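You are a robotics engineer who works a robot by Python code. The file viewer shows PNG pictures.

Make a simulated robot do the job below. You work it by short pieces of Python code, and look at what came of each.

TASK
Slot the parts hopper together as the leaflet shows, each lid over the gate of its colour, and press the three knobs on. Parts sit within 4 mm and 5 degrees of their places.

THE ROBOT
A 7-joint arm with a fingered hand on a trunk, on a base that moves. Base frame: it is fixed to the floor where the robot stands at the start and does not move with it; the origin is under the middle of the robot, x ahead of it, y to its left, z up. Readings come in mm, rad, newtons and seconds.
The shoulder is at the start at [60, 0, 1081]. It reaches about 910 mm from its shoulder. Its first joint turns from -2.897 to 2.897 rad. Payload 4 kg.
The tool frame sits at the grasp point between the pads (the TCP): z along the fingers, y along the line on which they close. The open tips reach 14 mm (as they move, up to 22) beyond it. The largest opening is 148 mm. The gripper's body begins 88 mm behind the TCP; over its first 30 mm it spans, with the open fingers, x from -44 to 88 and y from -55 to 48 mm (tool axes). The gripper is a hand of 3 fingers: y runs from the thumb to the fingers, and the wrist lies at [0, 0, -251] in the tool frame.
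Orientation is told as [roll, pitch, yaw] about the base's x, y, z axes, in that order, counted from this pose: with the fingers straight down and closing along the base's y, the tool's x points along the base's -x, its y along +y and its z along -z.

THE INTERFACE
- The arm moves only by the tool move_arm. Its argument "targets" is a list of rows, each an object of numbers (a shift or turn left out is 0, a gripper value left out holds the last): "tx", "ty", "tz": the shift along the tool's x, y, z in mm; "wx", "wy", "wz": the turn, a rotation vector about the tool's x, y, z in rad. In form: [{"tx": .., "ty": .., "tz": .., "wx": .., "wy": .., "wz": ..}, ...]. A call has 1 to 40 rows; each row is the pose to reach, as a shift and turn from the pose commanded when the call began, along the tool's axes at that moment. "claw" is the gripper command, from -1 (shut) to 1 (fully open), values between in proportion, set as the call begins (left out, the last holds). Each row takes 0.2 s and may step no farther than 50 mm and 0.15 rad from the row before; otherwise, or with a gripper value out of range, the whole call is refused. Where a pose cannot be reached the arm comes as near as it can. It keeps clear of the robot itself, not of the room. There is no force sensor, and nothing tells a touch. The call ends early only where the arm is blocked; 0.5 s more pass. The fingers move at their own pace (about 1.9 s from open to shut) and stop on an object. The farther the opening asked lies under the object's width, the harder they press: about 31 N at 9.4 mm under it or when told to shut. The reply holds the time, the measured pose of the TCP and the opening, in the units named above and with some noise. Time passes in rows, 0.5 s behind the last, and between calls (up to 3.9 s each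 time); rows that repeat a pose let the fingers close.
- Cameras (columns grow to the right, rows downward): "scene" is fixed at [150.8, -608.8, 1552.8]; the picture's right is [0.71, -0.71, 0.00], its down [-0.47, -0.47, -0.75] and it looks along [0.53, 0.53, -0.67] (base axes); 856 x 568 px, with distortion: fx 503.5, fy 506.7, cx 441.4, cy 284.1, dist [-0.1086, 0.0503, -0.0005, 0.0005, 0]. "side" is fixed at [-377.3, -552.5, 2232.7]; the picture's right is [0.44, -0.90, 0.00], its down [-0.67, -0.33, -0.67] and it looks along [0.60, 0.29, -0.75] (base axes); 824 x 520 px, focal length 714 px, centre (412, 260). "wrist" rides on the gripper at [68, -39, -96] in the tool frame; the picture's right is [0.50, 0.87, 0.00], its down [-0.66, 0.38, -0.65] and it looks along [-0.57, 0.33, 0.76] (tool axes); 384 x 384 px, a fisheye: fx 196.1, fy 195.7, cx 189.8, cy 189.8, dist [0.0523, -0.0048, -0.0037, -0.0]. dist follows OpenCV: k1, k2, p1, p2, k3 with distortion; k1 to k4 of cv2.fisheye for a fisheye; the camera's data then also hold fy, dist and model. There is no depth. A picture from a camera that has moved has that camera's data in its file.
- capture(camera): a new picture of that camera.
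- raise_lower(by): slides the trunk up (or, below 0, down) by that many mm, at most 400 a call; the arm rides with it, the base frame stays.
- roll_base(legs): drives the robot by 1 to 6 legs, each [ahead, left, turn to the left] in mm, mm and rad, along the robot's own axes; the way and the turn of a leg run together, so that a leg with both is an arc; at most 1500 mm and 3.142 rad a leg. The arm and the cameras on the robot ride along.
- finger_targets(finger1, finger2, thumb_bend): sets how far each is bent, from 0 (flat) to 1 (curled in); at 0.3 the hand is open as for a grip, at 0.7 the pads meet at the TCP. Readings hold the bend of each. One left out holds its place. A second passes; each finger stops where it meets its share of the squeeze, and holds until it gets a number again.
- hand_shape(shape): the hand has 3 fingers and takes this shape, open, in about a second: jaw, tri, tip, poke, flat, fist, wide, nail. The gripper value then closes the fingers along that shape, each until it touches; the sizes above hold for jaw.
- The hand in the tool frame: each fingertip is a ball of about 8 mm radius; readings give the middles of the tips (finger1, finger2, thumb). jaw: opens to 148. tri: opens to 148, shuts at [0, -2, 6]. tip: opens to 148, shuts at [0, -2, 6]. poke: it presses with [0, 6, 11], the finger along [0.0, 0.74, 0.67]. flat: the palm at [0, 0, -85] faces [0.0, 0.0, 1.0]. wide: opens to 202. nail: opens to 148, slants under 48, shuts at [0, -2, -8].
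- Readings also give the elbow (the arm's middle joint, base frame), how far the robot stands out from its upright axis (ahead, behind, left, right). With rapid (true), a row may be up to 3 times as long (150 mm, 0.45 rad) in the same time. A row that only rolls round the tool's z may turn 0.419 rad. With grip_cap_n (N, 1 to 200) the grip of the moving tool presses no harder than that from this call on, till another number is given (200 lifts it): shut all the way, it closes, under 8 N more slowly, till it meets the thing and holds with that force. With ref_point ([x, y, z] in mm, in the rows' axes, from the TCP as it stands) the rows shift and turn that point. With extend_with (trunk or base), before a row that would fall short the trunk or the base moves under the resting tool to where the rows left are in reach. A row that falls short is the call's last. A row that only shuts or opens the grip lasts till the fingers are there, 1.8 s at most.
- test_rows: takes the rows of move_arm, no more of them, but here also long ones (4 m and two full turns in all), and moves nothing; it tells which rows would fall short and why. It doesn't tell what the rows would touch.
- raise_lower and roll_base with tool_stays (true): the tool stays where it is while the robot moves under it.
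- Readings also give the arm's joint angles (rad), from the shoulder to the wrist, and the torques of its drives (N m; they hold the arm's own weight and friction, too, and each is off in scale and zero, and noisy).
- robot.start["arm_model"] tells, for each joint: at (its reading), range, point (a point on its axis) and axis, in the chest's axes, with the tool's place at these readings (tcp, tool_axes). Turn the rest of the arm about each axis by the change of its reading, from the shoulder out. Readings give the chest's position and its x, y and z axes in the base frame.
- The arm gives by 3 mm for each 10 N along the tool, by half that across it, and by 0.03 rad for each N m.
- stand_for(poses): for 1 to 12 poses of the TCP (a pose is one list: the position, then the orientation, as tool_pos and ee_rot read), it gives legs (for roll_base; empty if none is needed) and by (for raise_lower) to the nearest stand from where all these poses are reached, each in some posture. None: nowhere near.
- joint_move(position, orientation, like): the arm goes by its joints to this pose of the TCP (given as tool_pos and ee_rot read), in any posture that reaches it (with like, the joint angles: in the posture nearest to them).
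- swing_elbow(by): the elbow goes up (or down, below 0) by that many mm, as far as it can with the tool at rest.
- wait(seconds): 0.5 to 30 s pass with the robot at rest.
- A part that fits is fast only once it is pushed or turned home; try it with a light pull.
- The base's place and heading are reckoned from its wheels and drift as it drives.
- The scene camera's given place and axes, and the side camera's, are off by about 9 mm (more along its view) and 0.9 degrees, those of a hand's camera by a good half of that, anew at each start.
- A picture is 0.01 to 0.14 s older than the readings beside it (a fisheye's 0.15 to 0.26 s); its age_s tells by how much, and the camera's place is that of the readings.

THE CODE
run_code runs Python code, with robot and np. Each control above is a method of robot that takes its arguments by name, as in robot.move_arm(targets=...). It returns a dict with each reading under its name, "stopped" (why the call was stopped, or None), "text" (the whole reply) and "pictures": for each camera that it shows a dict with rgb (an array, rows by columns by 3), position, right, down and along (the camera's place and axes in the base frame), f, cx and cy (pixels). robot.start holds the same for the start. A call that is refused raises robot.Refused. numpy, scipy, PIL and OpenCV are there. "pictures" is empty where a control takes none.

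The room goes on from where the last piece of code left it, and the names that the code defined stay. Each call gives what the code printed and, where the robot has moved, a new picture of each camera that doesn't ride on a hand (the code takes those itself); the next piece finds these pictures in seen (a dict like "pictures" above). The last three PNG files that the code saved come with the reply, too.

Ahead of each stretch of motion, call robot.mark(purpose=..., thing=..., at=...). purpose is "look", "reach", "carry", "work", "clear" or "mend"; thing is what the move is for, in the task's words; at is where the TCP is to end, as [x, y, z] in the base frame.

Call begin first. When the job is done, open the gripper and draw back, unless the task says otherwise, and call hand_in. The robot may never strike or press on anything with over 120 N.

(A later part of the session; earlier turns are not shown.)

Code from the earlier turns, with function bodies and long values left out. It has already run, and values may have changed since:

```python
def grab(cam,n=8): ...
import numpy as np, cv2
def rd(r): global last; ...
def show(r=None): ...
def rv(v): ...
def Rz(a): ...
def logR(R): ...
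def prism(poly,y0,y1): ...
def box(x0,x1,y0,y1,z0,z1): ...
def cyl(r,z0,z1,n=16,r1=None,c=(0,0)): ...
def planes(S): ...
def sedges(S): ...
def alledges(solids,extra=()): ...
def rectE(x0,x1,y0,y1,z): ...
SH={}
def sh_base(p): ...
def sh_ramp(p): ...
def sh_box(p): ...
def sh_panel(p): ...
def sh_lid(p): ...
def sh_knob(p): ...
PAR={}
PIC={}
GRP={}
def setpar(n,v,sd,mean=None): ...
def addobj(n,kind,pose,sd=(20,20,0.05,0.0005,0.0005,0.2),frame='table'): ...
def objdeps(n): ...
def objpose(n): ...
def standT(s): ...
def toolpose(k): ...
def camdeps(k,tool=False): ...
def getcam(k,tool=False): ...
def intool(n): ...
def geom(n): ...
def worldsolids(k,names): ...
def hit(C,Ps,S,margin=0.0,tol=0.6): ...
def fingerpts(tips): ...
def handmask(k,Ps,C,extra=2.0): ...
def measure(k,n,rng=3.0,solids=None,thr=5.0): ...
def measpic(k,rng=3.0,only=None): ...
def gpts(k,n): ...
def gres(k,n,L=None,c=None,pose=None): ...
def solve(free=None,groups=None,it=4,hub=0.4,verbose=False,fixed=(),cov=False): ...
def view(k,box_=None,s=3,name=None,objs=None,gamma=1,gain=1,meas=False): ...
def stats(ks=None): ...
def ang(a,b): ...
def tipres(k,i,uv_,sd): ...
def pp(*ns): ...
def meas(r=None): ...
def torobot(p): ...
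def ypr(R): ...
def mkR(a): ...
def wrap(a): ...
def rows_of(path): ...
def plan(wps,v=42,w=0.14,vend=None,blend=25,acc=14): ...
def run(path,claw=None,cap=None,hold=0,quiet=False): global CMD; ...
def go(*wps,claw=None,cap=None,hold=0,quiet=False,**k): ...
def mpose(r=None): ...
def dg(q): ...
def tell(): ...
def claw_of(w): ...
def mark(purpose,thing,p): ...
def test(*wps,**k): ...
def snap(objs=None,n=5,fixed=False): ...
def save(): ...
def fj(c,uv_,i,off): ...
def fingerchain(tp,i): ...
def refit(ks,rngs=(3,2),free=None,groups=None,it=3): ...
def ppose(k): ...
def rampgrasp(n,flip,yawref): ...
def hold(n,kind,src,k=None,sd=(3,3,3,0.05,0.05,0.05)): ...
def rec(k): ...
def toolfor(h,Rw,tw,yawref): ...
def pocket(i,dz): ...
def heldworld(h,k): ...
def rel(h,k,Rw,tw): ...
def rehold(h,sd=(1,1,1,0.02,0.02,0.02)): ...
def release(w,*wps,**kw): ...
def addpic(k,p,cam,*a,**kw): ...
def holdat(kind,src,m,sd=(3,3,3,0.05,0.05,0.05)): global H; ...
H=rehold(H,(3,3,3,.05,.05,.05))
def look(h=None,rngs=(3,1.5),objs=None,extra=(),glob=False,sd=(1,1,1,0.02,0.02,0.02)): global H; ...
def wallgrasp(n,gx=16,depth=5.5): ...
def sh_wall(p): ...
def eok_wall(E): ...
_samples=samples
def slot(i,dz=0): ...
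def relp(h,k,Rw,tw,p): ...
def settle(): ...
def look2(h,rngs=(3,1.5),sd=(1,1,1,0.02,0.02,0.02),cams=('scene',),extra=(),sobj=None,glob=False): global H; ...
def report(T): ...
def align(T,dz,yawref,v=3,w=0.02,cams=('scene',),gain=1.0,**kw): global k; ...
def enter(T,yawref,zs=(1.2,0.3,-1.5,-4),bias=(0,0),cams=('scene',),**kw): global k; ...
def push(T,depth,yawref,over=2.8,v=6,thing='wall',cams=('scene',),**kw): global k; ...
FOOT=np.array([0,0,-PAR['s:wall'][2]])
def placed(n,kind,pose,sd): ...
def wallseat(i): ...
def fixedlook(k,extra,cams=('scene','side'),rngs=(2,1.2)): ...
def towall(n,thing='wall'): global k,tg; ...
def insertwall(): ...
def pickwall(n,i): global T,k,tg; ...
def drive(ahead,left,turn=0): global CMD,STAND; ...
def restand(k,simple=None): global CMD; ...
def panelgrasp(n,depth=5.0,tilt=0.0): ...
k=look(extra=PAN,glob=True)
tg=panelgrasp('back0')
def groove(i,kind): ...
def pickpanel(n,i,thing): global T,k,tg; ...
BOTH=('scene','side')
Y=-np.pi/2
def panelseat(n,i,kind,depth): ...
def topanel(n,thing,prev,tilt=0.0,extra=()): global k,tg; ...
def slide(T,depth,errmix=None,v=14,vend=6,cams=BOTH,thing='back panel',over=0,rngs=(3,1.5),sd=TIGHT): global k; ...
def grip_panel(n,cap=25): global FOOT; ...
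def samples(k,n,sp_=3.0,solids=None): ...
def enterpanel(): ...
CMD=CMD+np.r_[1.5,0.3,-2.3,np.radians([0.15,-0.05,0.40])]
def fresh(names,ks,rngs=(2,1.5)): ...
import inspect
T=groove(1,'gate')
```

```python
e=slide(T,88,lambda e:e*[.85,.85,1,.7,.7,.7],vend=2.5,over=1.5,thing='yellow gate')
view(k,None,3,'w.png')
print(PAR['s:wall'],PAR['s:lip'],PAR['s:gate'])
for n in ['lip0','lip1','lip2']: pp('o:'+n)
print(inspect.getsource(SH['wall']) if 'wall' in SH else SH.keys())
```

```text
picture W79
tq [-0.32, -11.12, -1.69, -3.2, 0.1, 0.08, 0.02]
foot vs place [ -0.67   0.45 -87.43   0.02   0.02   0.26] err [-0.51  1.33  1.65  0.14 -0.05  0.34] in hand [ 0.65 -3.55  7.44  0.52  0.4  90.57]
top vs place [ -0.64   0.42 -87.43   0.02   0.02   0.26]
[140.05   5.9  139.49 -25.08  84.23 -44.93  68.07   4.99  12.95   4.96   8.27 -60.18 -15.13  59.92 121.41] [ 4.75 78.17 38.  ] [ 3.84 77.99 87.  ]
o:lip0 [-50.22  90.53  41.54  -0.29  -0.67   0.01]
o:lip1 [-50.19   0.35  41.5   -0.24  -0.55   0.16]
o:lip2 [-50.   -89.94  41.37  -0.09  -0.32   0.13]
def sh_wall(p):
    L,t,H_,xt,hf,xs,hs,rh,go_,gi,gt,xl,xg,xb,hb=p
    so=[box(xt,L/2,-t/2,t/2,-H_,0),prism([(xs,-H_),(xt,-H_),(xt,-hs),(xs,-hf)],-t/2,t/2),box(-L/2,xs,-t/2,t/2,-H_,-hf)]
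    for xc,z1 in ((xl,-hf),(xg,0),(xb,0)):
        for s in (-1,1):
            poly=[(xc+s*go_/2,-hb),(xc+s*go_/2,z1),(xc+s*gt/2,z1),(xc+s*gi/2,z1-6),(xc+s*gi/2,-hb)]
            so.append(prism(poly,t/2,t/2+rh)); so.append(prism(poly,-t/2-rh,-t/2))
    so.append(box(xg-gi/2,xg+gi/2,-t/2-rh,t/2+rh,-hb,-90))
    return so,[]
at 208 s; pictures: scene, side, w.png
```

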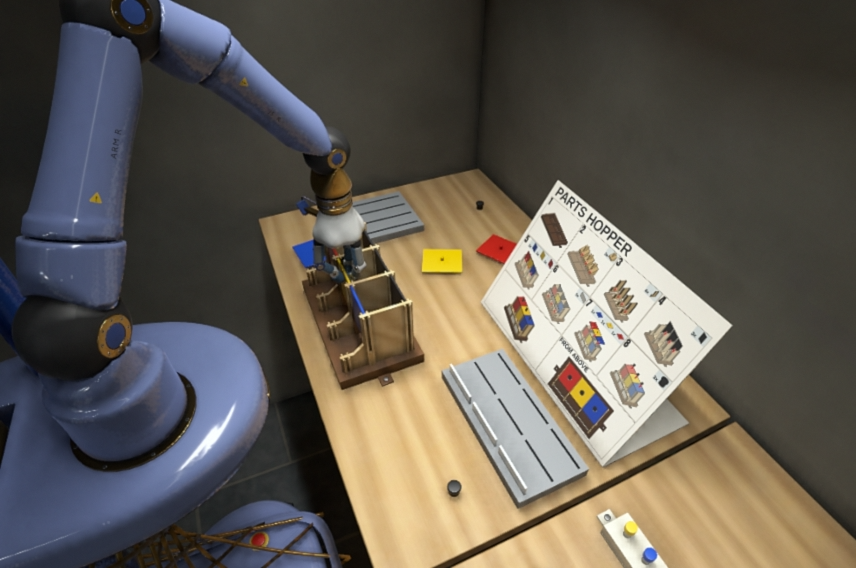

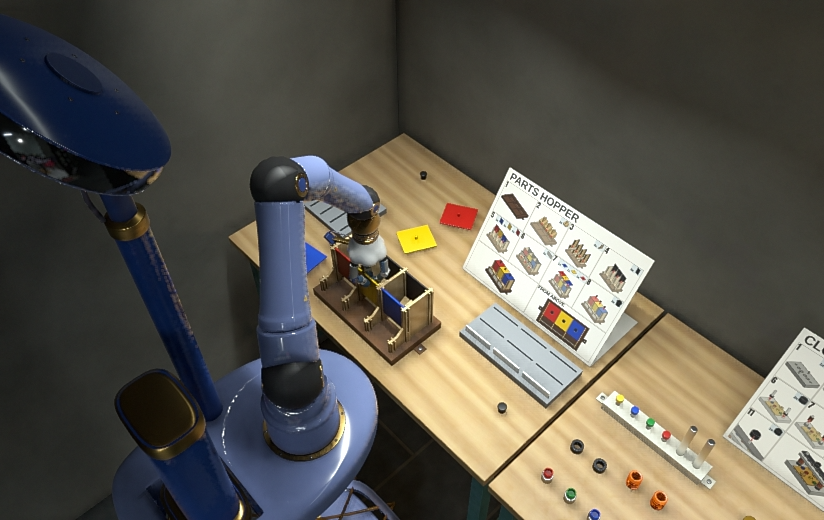

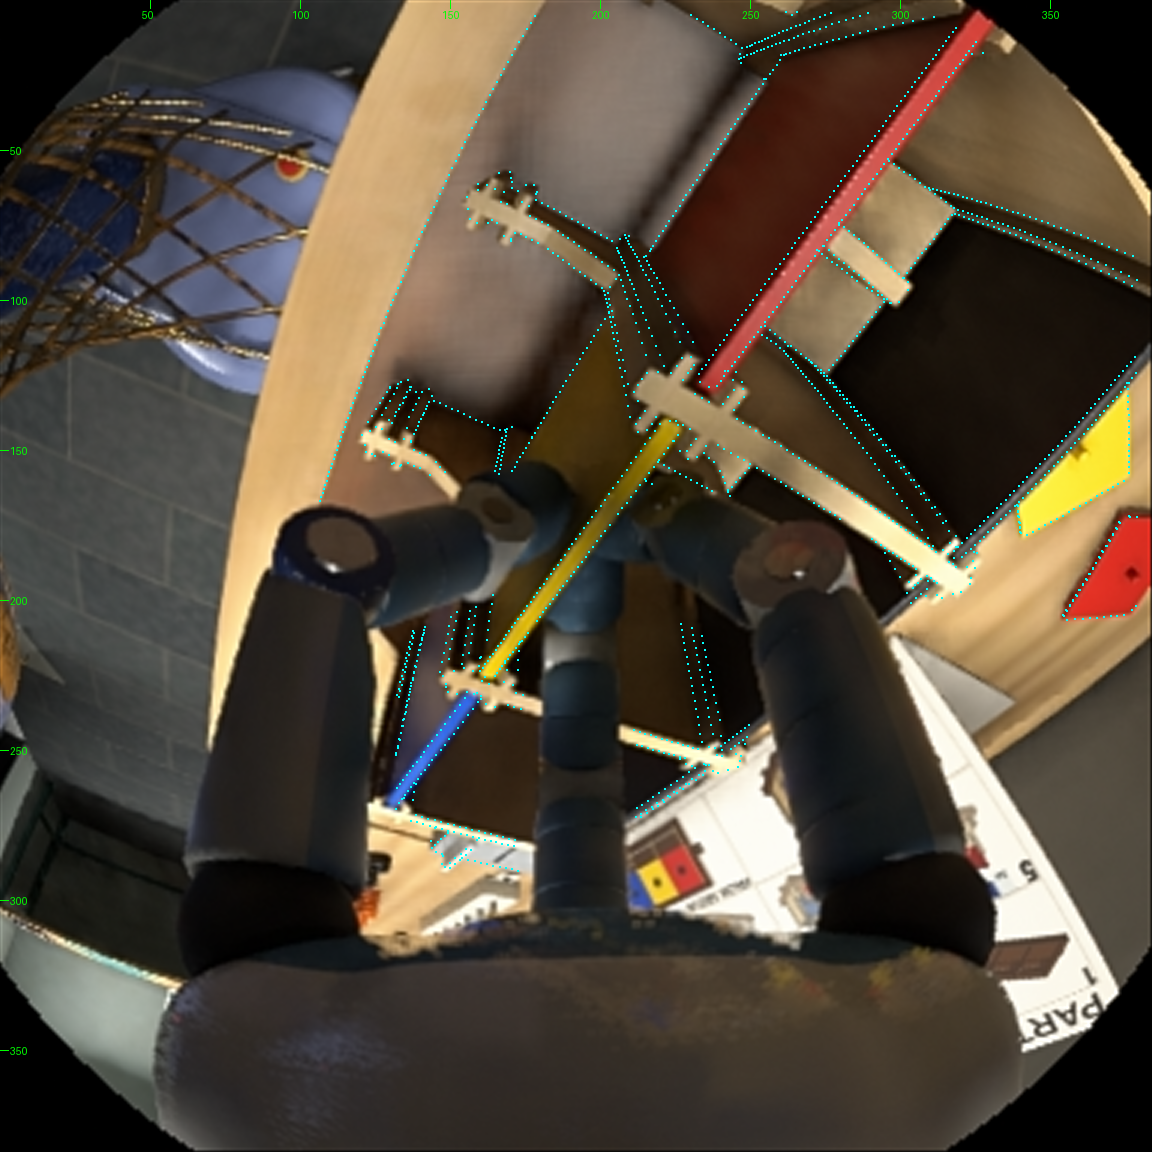

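```python
panelseat('G1',1,'gate',87.5)
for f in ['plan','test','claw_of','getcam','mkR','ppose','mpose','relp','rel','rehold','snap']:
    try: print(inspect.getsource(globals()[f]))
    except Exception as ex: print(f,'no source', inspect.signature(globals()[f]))
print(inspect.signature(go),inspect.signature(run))
c=getcam(k); print([a for a in dir(c) if not a.startswith('_')])
print(last['text'])
```

```text
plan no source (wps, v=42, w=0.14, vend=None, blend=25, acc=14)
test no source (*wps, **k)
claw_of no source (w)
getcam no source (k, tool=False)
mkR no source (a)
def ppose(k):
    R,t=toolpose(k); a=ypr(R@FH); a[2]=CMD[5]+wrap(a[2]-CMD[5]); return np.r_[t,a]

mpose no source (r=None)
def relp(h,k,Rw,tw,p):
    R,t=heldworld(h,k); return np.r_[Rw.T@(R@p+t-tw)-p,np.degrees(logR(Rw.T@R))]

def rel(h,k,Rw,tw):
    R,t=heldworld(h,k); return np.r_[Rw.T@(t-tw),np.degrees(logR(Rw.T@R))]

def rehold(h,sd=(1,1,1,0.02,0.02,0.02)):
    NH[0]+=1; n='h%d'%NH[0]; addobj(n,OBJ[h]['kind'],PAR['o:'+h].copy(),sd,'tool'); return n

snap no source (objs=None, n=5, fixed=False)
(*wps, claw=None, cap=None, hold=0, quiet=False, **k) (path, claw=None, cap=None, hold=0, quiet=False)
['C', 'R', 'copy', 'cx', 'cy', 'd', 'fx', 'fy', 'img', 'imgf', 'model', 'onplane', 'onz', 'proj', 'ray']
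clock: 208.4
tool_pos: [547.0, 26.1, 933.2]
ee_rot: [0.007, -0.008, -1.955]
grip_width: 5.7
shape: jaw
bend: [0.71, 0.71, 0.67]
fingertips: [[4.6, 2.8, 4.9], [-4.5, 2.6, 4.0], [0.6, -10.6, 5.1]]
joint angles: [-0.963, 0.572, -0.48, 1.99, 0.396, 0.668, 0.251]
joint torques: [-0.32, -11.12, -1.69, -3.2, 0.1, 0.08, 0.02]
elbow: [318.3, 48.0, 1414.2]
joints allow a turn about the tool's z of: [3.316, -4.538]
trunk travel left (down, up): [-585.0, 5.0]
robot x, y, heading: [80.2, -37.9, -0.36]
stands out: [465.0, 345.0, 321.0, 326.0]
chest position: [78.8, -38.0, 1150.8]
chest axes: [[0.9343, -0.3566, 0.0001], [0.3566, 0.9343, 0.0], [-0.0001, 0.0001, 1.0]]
at 208 s; pictures: none, as the robot has not moved
```

```python
ct=getcam(k,tool=True); print(ct.C,ct.R)
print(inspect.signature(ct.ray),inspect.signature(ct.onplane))
def hit(px,n,d):
    r=np.array(ct.ray(np.array(px,float))).ravel(); n=np.array(n,float); s=(d-n@ct.C)/(n@r); return ct.C+s*r
# thumb: plane x=const
for name,px in [('mid',(111.5,186)),('dist',(167,170)),('base',(90,305))]:
    print(name,[hit(px,[1,0,0],d).round(1) for d in (0,8,11)])
# outline of mid joint
for px in [(91,186),(111,169),(132,186),(111,205)]: print(px,hit(px,[1,0,0],8).round(1))
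n=np.array([0.5,-0.866,0])
for name,px in [('mid',(264,188)),('dist',(221,166)),('base',(297,305))]:
    print(name,[hit(px,n,d).round(1) for d in (0,8,11)])
img=grab('scene',5)
from PIL import Image
im=Image.fromarray(np.clip(img if isinstance(img,np.ndarray) else img['rgb'],0,255).astype(np.uint8)).crop((285,160,405,320)).resize((840,1120),Image.LANCZOS); im.save('a.png')
```

```text
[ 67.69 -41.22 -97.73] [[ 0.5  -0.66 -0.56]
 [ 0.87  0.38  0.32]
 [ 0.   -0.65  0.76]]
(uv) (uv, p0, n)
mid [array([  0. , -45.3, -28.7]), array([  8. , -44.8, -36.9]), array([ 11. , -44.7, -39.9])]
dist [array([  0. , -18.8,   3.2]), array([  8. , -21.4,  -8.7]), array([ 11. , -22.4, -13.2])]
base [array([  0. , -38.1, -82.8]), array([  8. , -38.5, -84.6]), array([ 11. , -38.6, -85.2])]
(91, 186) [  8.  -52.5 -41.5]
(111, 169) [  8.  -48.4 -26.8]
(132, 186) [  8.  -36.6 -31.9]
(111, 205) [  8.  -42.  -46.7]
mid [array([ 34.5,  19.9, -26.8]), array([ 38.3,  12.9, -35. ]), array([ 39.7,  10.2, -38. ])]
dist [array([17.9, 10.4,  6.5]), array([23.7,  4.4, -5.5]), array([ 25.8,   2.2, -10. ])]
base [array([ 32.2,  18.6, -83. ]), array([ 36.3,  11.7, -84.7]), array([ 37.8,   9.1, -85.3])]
at 208 s; pictures: a.png
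```

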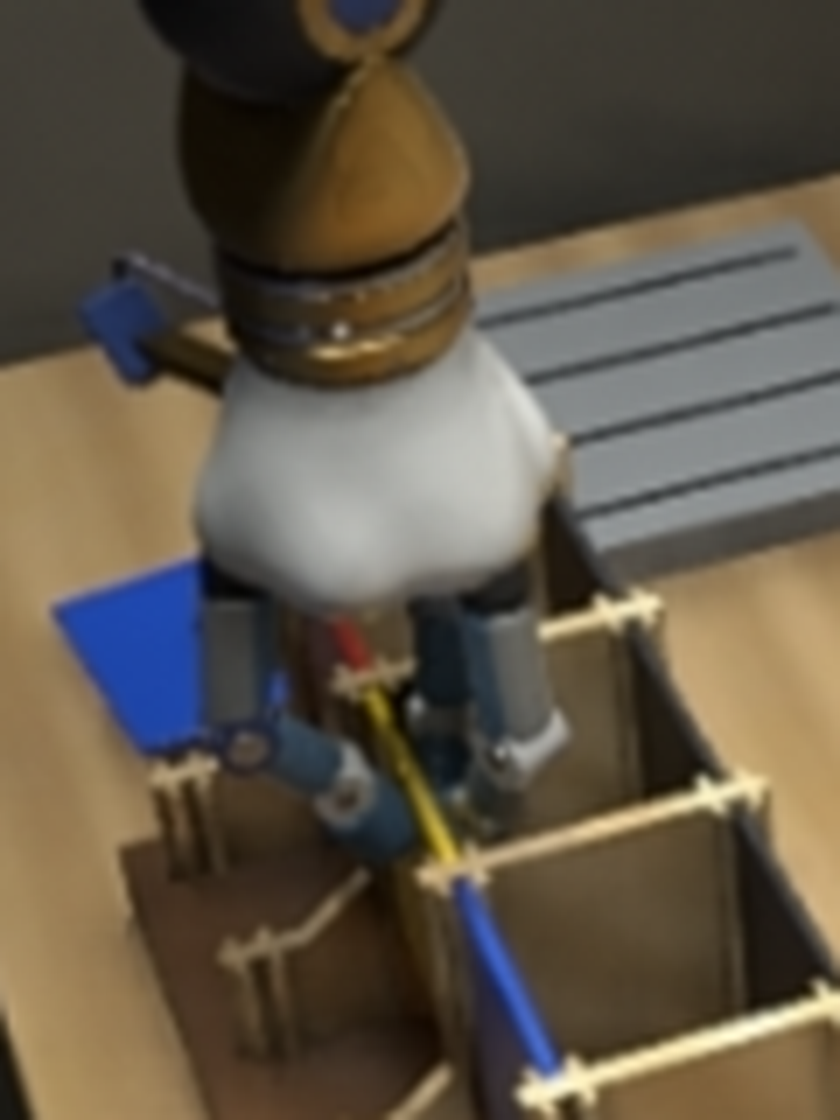

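```python
TL=np.radians(9)
def lipgrasp(n): return panelgrasp(n,depth=1.5,tilt=TL)
for i in range(3):
    R,t=groove(i,'lip'); print(i,t.round(1),np.degrees(ypr(R)).round(2))
    g=np.r_[t+[0,0,-7.5]-mkR([0,-TL,Y])@[0,-3.4,-6],0,-TL,Y]; print(dg(g))
    r=test(g+[-20,0,100,0,0,0],g+[-10,0,30,0,0,0],g+[0,0,-38,0,0,0]); print(r if r is not None else '')
print(dg(lipgrasp('lip0')), mkR([0,-TL,Y])@[0,0,1])
```

```text
0 [456.9 123.5 895.2] [ 0.04 -0.04 -0.22]
[459.28 123.52 894.17   0.    -9.   -90.  ]
8 rows: every row is in reach
fingertips at the last pose, as now bent (base frame): [[478.0, -37.0, 852.0], [474.0, -46.0, 853.0], [464.0, -37.0, 850.0]]

1 [457.5 209.2 895.3] [ 0.04 -0.04 -0.63]
[459.88 209.2  894.23   0.    -9.   -90.  ]
8 rows: every row is in reach
fingertips at the last pose, as now bent (base frame): [[509.0, 44.0, 852.0], [505.0, 34.0, 853.0], [495.0, 43.0, 850.0]]

2 [457.8 295.5 895.2] [ 0.04 -0.04  0.08]
[460.26 295.51 894.18   0.    -9.   -90.  ]
9 rows: every row is in reach
fingertips at the last pose, as now bent (base frame): [[539.0, 124.0, 852.0], [536.0, 115.0, 853.0], [525.0, 124.0, 850.0]]

[629.57 -35.5  835.98   0.    -9.   -90.09] [-0.16  0.    0.99]
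at 208 s; pictures: scene, side
```

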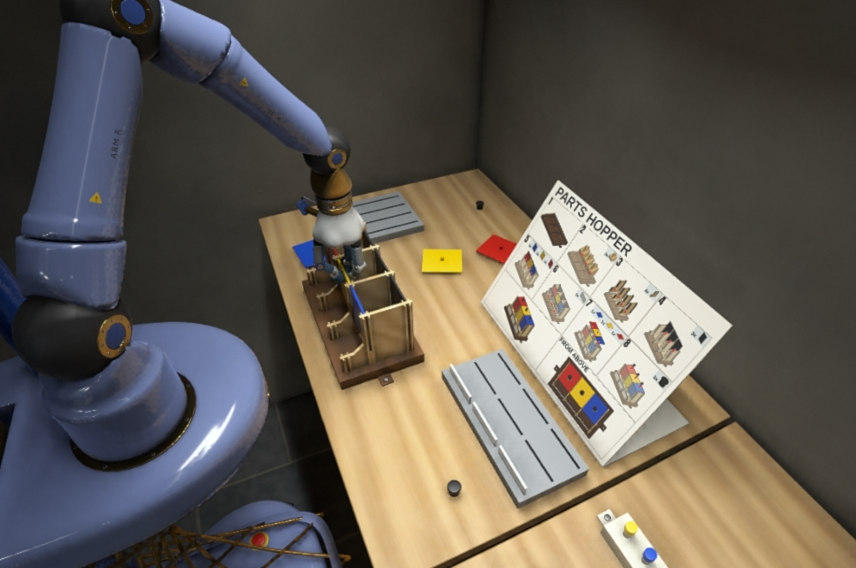

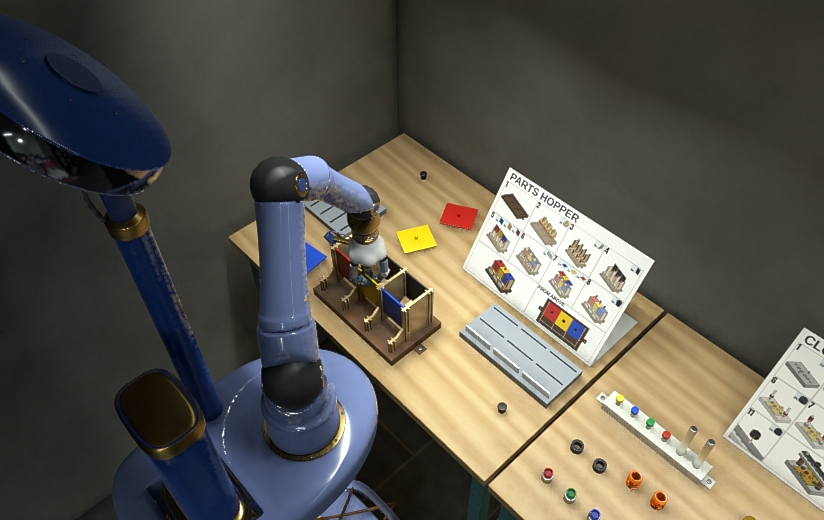

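```python
def tolip(n,prev,first=False):
    global k,tg
    tg=lipgrasp(n)
    if first:
        up=CMD.copy(); up[2]=985; w0=[up]; bl=[14]
    else:
        w0=[CMD+[-3,0,22,0,0,0],np.r_[CMD[0]-16,CMD[1]-5,985,CMD[3:]]]; bl=[8,25]
    mark('clear',prev,w0[-1])
    a=np.r_[tg[0]-15,min(tg[1]+50,15),990,tg[3:]]
    wps=w0+[a,tg+[0,0,55,0,0,0],tg+[0,0,25,0,0,0]]
    release(20 if first else 18,*wps,blend=bl+[40,14],vend=5,hold=2)
    mark('reach','white lip',tg)
    k=look(extra=[n]); tg=lipgrasp(n); print('target',dg(tg),'at',dg(ppose(k)),'err',dg(ppose(k)-CMD)); stats([k]); pp('o:'+n)
tolip('lip0','yellow gate',True)
view(k,None,3,'w.png')
```

```text
t 212.3 pose [628.44 -33.92 860.18  -0.12  -9.17 -90.03] err [-1.13  1.58 -0.81 -0.12 -0.17  0.06] w 20.2
   tips [[16.2, 8.9, 6.5], [-15.1, 9.3, 6.1], [0.7, -17.7, 6.0]] q [-0.211, 0.768, -0.319, 1.904, 0.6, 0.394, -0.557] tq [0.33, -15.5, -1.56, -3.48, 0.06, -0.21, -0.07] cz 1150.5
picture W80
Traceback (most recent call last):
  File "code31", line 27, in look
    refit([k],rngs,free,gs)
    ~~~~~^^^^^^^^^^^^^^^^^^
  File "code18", line 12, in refit
    for k in ks: measpic(k,rng)
                 ~~~~~~~^^^^^^^
  File "code65", line 4, in samples
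    q=_samples2(k,n,sp_,solids)
  File "code38", line 26, in samples
    q=_samples(k,n,sp_,solids)
TypeError: hit() takes 3 positional arguments but 5 were given
at 212 s; pictures: scene, side
```

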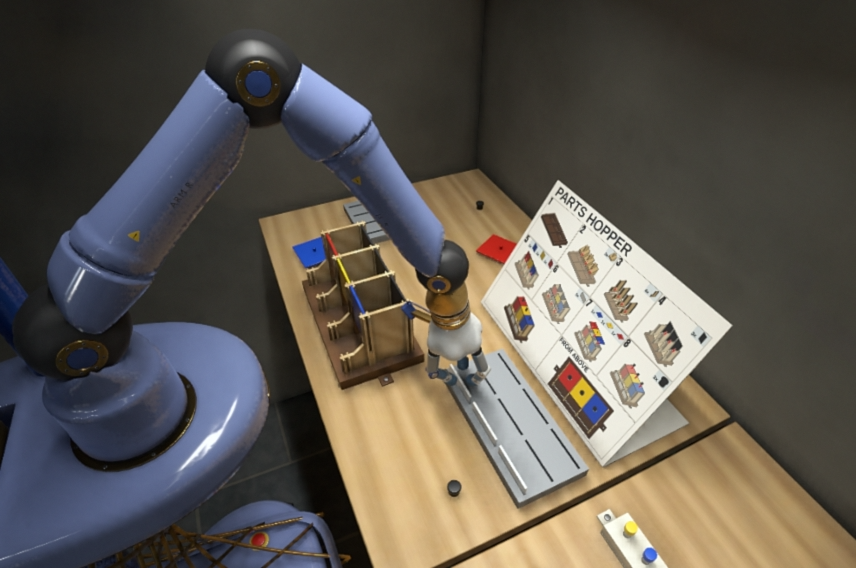

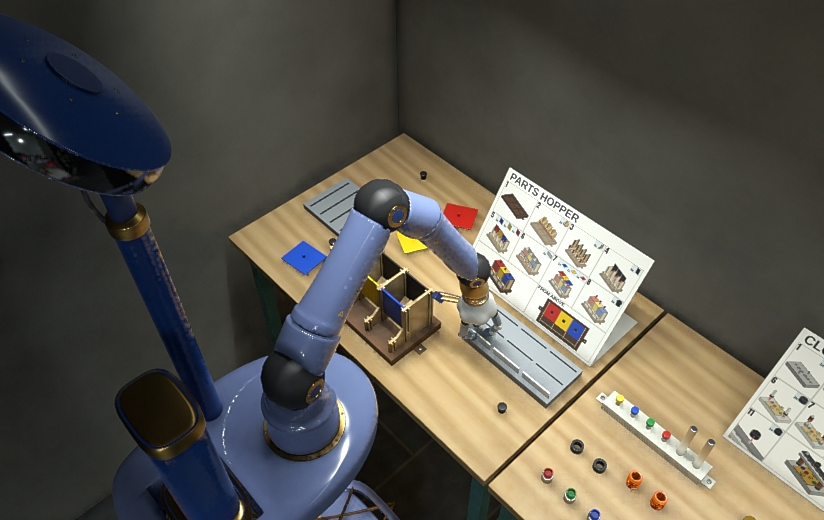

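```python
import dis,gc,types,linecache
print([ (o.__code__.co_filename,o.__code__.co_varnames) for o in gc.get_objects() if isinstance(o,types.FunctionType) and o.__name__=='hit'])
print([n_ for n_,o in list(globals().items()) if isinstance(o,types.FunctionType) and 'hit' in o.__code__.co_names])
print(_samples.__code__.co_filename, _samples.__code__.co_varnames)
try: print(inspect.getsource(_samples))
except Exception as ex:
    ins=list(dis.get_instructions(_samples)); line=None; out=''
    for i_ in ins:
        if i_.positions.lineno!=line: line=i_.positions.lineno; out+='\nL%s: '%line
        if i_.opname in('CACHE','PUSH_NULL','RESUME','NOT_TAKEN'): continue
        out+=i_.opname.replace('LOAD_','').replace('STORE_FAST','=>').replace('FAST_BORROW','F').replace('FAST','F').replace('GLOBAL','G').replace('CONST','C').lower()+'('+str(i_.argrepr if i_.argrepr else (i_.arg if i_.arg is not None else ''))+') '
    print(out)
print(SH['lip'](PAR['s:lip']))
```

```text
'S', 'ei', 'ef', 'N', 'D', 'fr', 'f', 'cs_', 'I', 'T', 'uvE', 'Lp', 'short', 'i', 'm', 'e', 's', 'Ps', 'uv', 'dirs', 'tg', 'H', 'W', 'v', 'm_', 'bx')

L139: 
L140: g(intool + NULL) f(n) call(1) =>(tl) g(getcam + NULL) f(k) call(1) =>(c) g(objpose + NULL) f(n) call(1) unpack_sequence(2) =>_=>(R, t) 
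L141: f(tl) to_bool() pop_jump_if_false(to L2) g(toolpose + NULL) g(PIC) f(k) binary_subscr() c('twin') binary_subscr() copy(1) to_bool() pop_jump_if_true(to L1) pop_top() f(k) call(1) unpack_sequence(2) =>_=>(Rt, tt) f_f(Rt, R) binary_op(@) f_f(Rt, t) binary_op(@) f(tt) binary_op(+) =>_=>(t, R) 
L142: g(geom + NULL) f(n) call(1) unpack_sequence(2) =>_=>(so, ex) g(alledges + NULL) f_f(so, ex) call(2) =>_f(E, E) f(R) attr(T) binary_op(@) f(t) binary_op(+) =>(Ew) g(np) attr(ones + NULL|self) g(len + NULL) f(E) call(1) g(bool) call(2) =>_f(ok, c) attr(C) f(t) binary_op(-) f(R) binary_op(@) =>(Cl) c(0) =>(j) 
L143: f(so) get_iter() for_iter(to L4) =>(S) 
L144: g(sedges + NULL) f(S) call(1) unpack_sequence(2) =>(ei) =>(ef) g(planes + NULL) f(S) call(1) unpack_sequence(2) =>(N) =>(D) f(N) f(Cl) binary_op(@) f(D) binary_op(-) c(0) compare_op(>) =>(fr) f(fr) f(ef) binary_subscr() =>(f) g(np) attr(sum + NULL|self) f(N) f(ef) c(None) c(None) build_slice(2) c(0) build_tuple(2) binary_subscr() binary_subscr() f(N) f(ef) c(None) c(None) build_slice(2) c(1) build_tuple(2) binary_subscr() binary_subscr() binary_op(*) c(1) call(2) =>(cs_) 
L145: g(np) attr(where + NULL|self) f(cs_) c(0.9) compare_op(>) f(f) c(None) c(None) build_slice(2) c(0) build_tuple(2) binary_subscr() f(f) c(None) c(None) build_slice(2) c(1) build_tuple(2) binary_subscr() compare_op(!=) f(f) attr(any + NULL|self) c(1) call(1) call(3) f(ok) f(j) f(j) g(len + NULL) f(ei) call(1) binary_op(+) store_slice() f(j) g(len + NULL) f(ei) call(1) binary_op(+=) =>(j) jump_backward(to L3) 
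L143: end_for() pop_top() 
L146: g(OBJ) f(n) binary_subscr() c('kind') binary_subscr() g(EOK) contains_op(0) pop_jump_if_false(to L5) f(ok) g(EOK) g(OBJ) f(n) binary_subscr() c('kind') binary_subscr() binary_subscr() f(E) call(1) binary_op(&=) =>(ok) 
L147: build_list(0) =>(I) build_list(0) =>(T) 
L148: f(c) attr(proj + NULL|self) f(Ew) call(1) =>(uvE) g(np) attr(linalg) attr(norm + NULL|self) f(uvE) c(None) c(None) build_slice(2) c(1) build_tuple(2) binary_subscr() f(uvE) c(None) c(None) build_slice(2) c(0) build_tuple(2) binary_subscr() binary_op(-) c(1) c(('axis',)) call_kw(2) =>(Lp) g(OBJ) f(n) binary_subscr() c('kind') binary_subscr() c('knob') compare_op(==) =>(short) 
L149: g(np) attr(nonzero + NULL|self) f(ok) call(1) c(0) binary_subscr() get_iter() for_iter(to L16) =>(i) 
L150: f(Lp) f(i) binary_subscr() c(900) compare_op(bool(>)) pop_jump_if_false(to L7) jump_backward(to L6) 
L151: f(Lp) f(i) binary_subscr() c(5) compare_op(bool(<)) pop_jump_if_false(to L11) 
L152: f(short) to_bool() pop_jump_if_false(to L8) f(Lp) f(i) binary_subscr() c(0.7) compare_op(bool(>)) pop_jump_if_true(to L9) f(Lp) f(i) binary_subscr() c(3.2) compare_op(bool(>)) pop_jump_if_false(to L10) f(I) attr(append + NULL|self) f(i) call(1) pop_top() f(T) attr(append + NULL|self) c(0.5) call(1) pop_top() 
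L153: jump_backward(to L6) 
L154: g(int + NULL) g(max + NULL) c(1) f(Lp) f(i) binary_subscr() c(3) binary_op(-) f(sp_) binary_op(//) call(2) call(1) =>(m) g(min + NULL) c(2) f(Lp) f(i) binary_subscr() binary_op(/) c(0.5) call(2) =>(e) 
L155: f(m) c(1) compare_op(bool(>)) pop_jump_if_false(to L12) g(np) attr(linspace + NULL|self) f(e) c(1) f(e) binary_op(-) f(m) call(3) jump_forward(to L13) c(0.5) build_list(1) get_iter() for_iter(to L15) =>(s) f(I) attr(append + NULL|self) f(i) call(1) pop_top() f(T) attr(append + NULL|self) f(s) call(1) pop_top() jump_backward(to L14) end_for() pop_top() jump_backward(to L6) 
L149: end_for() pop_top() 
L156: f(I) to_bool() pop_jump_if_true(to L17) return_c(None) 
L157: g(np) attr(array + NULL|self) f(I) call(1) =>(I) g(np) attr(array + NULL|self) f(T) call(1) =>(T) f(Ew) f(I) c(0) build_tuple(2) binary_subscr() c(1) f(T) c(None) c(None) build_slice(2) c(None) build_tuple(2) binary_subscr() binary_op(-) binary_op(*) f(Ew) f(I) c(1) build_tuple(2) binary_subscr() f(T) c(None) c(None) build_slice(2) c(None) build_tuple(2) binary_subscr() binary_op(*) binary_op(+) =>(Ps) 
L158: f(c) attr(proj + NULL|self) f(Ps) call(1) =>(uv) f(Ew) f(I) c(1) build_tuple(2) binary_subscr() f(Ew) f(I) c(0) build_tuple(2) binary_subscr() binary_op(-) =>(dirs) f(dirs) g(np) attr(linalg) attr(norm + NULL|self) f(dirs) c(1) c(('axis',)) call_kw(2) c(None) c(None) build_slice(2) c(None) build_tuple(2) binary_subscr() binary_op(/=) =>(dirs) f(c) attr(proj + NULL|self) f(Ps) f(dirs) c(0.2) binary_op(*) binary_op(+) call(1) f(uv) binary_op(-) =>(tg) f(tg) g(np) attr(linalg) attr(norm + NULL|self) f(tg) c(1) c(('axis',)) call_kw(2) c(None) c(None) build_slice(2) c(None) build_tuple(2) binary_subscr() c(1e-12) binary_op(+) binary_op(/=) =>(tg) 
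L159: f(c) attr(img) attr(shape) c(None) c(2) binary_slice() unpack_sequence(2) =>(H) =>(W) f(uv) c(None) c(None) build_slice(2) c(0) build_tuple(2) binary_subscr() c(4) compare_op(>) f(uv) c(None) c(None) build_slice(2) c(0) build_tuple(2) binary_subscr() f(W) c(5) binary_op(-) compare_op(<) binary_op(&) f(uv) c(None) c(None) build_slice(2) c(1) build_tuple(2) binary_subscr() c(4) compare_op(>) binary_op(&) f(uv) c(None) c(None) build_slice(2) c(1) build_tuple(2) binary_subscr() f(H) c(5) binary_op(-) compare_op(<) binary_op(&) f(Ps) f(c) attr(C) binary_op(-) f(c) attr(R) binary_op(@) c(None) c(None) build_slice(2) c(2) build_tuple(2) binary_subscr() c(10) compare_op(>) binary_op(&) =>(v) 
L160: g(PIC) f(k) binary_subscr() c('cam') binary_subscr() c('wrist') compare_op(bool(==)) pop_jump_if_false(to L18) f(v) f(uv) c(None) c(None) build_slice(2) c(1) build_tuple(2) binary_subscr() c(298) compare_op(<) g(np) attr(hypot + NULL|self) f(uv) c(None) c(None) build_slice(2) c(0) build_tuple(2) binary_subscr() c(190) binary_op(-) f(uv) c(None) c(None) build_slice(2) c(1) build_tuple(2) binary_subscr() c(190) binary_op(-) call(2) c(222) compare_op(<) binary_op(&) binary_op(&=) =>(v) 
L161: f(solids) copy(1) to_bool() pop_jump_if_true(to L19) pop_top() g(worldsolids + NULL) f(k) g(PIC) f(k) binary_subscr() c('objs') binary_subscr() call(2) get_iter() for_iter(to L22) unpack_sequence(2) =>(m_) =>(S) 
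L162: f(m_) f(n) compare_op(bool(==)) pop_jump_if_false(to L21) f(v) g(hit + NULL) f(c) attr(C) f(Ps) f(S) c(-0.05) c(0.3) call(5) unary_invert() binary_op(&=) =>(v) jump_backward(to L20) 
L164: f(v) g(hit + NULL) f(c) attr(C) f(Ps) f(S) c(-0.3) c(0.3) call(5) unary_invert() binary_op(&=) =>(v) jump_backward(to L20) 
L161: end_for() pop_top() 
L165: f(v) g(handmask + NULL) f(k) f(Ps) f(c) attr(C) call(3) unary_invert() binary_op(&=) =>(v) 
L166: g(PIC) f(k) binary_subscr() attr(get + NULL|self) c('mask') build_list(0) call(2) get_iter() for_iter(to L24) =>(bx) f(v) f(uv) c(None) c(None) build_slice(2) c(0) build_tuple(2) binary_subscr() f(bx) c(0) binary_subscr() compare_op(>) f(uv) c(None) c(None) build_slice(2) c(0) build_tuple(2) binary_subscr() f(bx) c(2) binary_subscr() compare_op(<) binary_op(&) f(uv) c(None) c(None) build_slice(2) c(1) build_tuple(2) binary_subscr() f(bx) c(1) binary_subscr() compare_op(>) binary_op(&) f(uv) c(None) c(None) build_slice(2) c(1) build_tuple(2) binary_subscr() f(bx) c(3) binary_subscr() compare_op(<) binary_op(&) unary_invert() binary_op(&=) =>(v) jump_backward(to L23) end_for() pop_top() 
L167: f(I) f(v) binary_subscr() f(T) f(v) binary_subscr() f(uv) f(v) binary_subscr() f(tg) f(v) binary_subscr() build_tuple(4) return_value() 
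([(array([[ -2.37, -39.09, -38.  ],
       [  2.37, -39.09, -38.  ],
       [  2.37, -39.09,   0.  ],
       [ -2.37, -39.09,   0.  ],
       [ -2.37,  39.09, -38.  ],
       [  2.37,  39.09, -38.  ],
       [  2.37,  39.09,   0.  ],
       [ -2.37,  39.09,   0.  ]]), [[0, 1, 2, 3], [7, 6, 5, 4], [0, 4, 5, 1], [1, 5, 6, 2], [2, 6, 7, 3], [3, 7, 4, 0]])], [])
at 212 s; pictures: none, as the robot has not moved
```

```python
def dump(fn):
    line=None; out=''
    for i_ in dis.get_instructions(fn):
        if i_.positions.lineno!=line: line=i_.positions.lineno; out+='\nL%s: '%line
        if i_.opname in('CACHE','PUSH_NULL','RESUME','NOT_TAKEN'): continue
        out+=i_.opname.replace('LOAD_','').replace('STORE_FAST','=>').replace('FAST','F').replace('GLOBAL','G').replace('CONST','C').lower()+'('+str(i_.argrepr if i_.argrepr else (i_.arg if i_.arg is not None else ''))+') '
    print(out)
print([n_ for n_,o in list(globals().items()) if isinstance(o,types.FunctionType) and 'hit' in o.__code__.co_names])
dump(planes)
def hit(C,Ps,S,grow=0.0,eps=0.3):
    """does the sight line C->P pass through the convex solid S before it is eps short of P"""
    N,D=planes(S); d=Ps-C; L=np.linalg.norm(d,axis=1); d=d/L[:,None]
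    a=(D+grow)-N@C; b=d@N.T
    with np.errstate(divide='ignore',invalid='ignore'): s=a[None,:]/b
    t0=np.max(np.where(b<-1e-9,s,0),axis=1); t1=np.min(np.where(b>1e-9,s,1e9),axis=1)
    par=((np.abs(b)<=1e-9)&(a[None,:]<0)).any(1)
    return (np.maximum(t0,0)<np.minimum(t1,L-eps))&~par
stats(['W79']); measpic('W79',1.2); stats(['W79'])
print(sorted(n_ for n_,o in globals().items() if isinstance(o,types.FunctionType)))
```

```text
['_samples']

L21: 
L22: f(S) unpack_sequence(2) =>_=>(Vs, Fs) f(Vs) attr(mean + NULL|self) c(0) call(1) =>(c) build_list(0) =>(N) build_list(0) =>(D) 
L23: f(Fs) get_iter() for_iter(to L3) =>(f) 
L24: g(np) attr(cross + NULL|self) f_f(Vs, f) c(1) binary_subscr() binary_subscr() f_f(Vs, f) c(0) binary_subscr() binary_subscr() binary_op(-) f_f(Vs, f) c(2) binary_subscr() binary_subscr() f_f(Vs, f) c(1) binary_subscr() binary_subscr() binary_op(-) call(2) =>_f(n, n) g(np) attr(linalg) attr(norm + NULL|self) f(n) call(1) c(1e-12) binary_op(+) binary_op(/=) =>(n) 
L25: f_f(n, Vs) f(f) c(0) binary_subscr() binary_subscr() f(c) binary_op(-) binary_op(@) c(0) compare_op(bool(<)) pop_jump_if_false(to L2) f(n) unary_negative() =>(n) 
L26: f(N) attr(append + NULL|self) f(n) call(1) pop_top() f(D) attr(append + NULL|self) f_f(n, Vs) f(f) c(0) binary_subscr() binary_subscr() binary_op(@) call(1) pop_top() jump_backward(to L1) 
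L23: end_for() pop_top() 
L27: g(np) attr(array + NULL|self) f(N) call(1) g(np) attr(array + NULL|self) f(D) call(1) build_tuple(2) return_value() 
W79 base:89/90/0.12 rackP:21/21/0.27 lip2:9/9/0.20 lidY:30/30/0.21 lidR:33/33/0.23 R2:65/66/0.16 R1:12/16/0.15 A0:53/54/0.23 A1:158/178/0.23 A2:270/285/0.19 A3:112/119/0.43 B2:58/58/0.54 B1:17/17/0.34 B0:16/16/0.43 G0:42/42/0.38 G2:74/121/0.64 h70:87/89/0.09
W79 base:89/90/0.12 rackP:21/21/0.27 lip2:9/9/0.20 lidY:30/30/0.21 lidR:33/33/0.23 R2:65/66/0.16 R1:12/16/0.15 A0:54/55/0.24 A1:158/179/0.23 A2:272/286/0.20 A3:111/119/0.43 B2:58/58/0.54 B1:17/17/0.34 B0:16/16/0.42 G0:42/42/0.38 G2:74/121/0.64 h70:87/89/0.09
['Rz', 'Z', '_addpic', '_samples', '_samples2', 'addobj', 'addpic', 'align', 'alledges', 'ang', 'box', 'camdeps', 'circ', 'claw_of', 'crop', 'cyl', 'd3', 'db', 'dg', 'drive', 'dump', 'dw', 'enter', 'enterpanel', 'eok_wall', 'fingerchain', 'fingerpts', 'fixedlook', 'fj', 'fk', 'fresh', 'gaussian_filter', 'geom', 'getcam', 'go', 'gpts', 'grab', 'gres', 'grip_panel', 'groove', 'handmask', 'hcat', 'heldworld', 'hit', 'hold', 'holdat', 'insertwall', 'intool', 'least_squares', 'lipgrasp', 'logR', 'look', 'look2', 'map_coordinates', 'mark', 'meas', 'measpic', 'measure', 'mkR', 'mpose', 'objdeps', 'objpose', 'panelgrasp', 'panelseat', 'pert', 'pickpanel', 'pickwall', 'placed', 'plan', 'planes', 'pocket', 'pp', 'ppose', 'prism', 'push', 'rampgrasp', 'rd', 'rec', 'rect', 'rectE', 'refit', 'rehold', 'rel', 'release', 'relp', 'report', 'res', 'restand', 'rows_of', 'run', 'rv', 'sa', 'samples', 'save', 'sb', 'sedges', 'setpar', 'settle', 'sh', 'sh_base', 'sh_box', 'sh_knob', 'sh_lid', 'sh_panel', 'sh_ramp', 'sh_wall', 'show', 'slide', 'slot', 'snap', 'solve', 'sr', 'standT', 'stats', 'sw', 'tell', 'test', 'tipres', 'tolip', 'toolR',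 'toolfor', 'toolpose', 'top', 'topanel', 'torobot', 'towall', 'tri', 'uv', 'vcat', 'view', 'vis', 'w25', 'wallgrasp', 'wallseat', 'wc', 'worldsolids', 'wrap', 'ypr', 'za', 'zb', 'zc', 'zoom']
at 212 s; pictures: none, as the robot has not moved
```

```python
k='W80'; n='lip0'
refit([k],(3,1.5),['p:'+k,'o:'+n],[(k,o) for o in PIC[k]['objs']]+[g for g in GRP if g[1]==n])
tg=lipgrasp(n); print('target',dg(tg),'at',dg(ppose(k)),'err',dg(ppose(k)-CMD)); stats([k]); pp('o:'+n)
view(k,None,3,'w.png')
```

```text
target [629.6  -35.63 835.92   0.    -9.   -89.99] at [629.36 -35.47 859.93  -0.09  -9.12 -90.06] err [-0.21  0.03 -1.06 -0.09 -0.12  0.03]
W80 base:18/18/0.09 rackP:154/156/0.14 lip0:48/48/0.56 lip1:40/40/0.22 lip2:3/3/0.34 k3:20/21/0.07
o:lip0 [-50.19  90.4   41.48  -0.22  -0.6    0.11]
at 212 s; pictures: w.png
```

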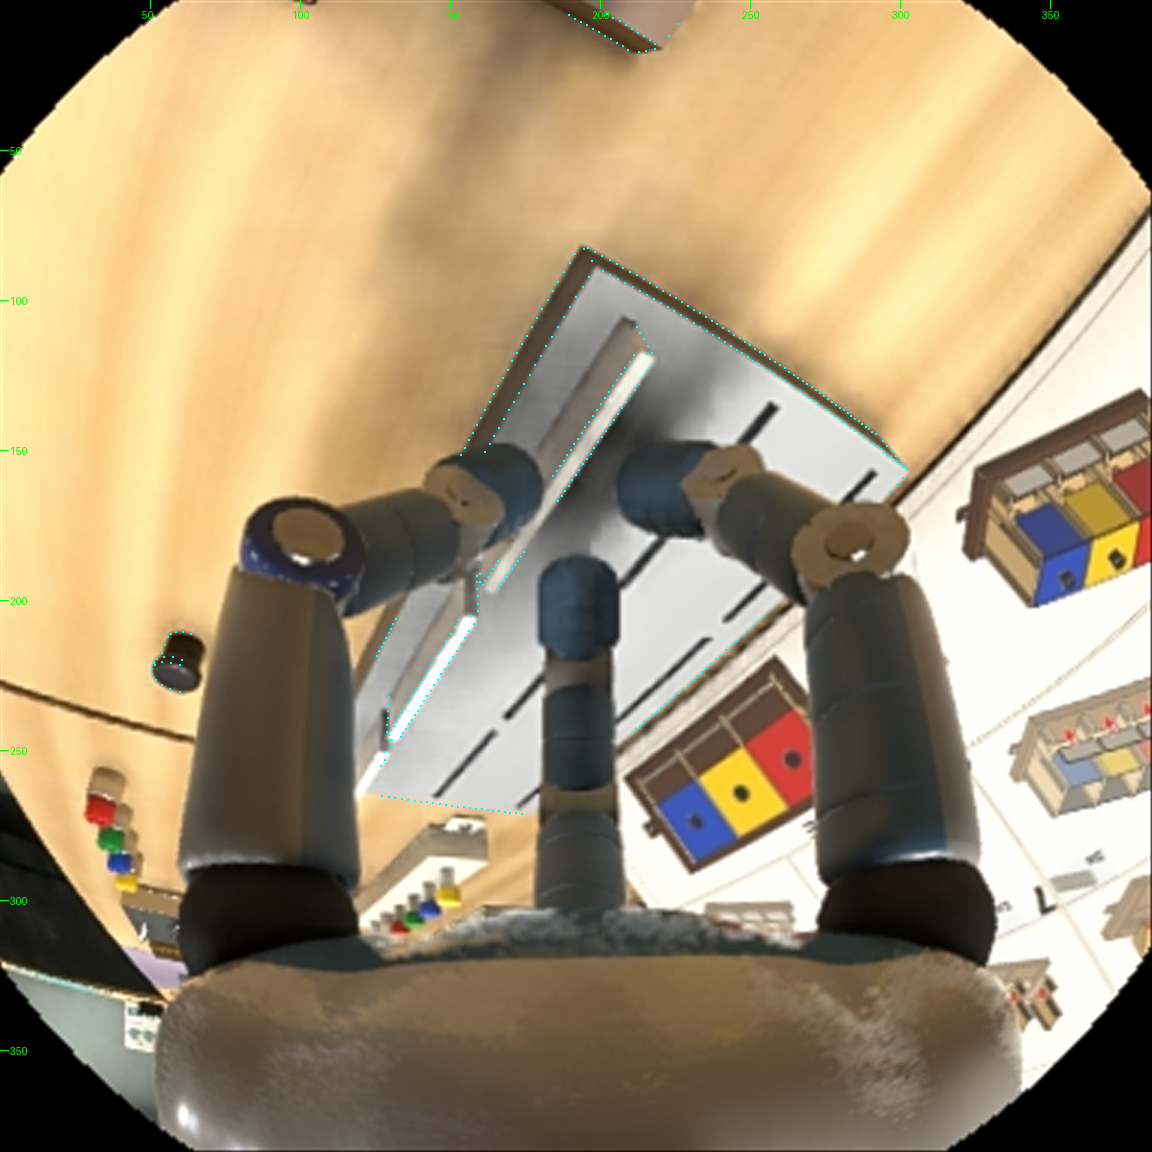

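```python
def picklip(n,i,hz=14,du=-5,cap=15):
    global k,T,tg
    grip_panel(n,cap=cap); PAR['o:'+H][1:3]-=[0.2,0.6]
    T=groove(i,'lip'); tg=toolfor(H,*T,Y); mark('carry','white lip',tg+[0,0,FOOT[2],0,0,0])
    up=CMD+[0,0,45,0,0,0]; a=np.r_[CMD[0]-45,min(CMD[1]+55,5),985,CMD[3:]]; b=np.r_[tg[0]-12,tg[1]-12,1003,tg[3:]]
    wps=[up,a,b,tg+[-14,0,50,0,0,0],tg+[du,0,hz,0,0,0]]
    p1=plan(wps,blend=[14,35,30,18],vend=5)
    run(np.r_[[CMD+[0,0,5,0,0,0]],p1],hold=2)
    k=look2(H,(5,3,1.5),sd=(3,3,3,0.15,0.15,0.05),cams=BOTH,extra=['A%d'%i,'A%d'%(i+1)]); stats([k,'S'+k[1:],'D'+k[1:]]); T=groove(i,'lip'); report(T)
# preview of the path's clearance over the hopper
g0=lipgrasp('lip0'); R_,t_=groove(0,'lip'); g1=np.r_[t_+[0,0,-7.5]-mkR([0,-TL,Y])@[0,-3.4,-6],0,-TL,Y]
keep=CMD.copy(); CMD[:]=g0
print(np.array(plan([g0+[0,0,45,0,0,0],np.r_[g0[0]-45,min(g0[1]+55,5),985,g0[3:]],np.r_[g1[0]-12,g1[1]-12,1003,g1[3:]],g1+[-14,0,50,0,0,0],g1+[-5,0,14,0,0,0]],blend=[14,35,30,18],vend=5))[:,:3].round(0))
CMD[:]=keep; print(CMD)
```

```text
[[ 630.  -36.  849.]
 [ 629.  -35.  874.]
 [ 618.  -25.  908.]
 [ 603.  -12.  942.]
 [ 585.    4.  974.]
 [ 557.   26.  989.]
 [ 526.   51.  993.]
 [ 494.   75.  997.]
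 [ 463.   99. 1000.]
 [ 446.  118.  973.]
 [ 447.  123.  939.]
 [ 452.  124.  918.]
 [ 454.  124.  908.]]
[629.57 -35.5  860.98   0.    -0.16  -1.57]
at 212 s; pictures: none, as the robot has not moved
```

```python
picklip('lip0',0)
view(k,None,3,'w.png')
view('S'+k[1:],(290,230,430,400),6,'s.png')
```

```text
off by reading [ 0.39 -0.17  2.46 -0.12 -0.17 -0.04]
t 218.5 pose [628.39 -35.22 837.48  -0.19  -8.83 -90.09] err [-1.33  0.43  0.71 -0.23  0.11 -0.07] w 11.3
   tips [[5.9, 3.7, 4.5], [-4.9, 4.0, 4.8], [-0.3, -17.1, 5.7]] q [-0.182, 0.822, -0.283, 1.887, 0.614, 0.358, -0.574] tq [0.04, -15.77, -1.61, -4.44, 0.16, -0.64, 0.0] cz 1150.5
t 222.0 pose [454.73 123.35 905.96   0.27  -8.31 -90.12] err [ 0.46 -0.17 -1.47  0.08  0.06  0.11] w 10.2
   tips [[4.5, 2.6, 4.3], [-4.7, 2.5, 4.4], [-0.3, -13.2, 3.7]] q [-0.798, 0.407, -0.358, 2.426, 0.379, 0.213, 0.105] tq [0.57, -9.87, -0.71, -3.04, 0.04, -0.19, -0.05] cz 1150.1
picture W81
W81 base:171/175/0.30 rackP:15/18/0.12 lip2:3/3/0.08 k3:35/35/0.23 R2:6/6/0.01 R0:15/15/0.12 R1:28/28/0.11 A0:81/89/0.22 A1:300/319/0.26 A2:214/218/0.26 B1:21/21/0.52 B0:18/20/0.69 G0:38/40/0.27 G2:5/5/0.74 G1:83/83/0.60 h72:74/100/0.17
S81 A0:234/236/0.21 A1:91/102/0.26 h72:24/26/0.68
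D81 A0:146/147/0.19 A1:29/29/0.12 h72:13/14/0.42
foot vs place [-7.76  2.76 19.19  5.28 -0.77  2.03] err [-0.07 -1.06 -0.69  0.08  0.11  0.14] in hand [-0.25 -4.42  8.09  5.26  7.38 91.49]
at 222 s; pictures: scene, side, w.png, s.png
```

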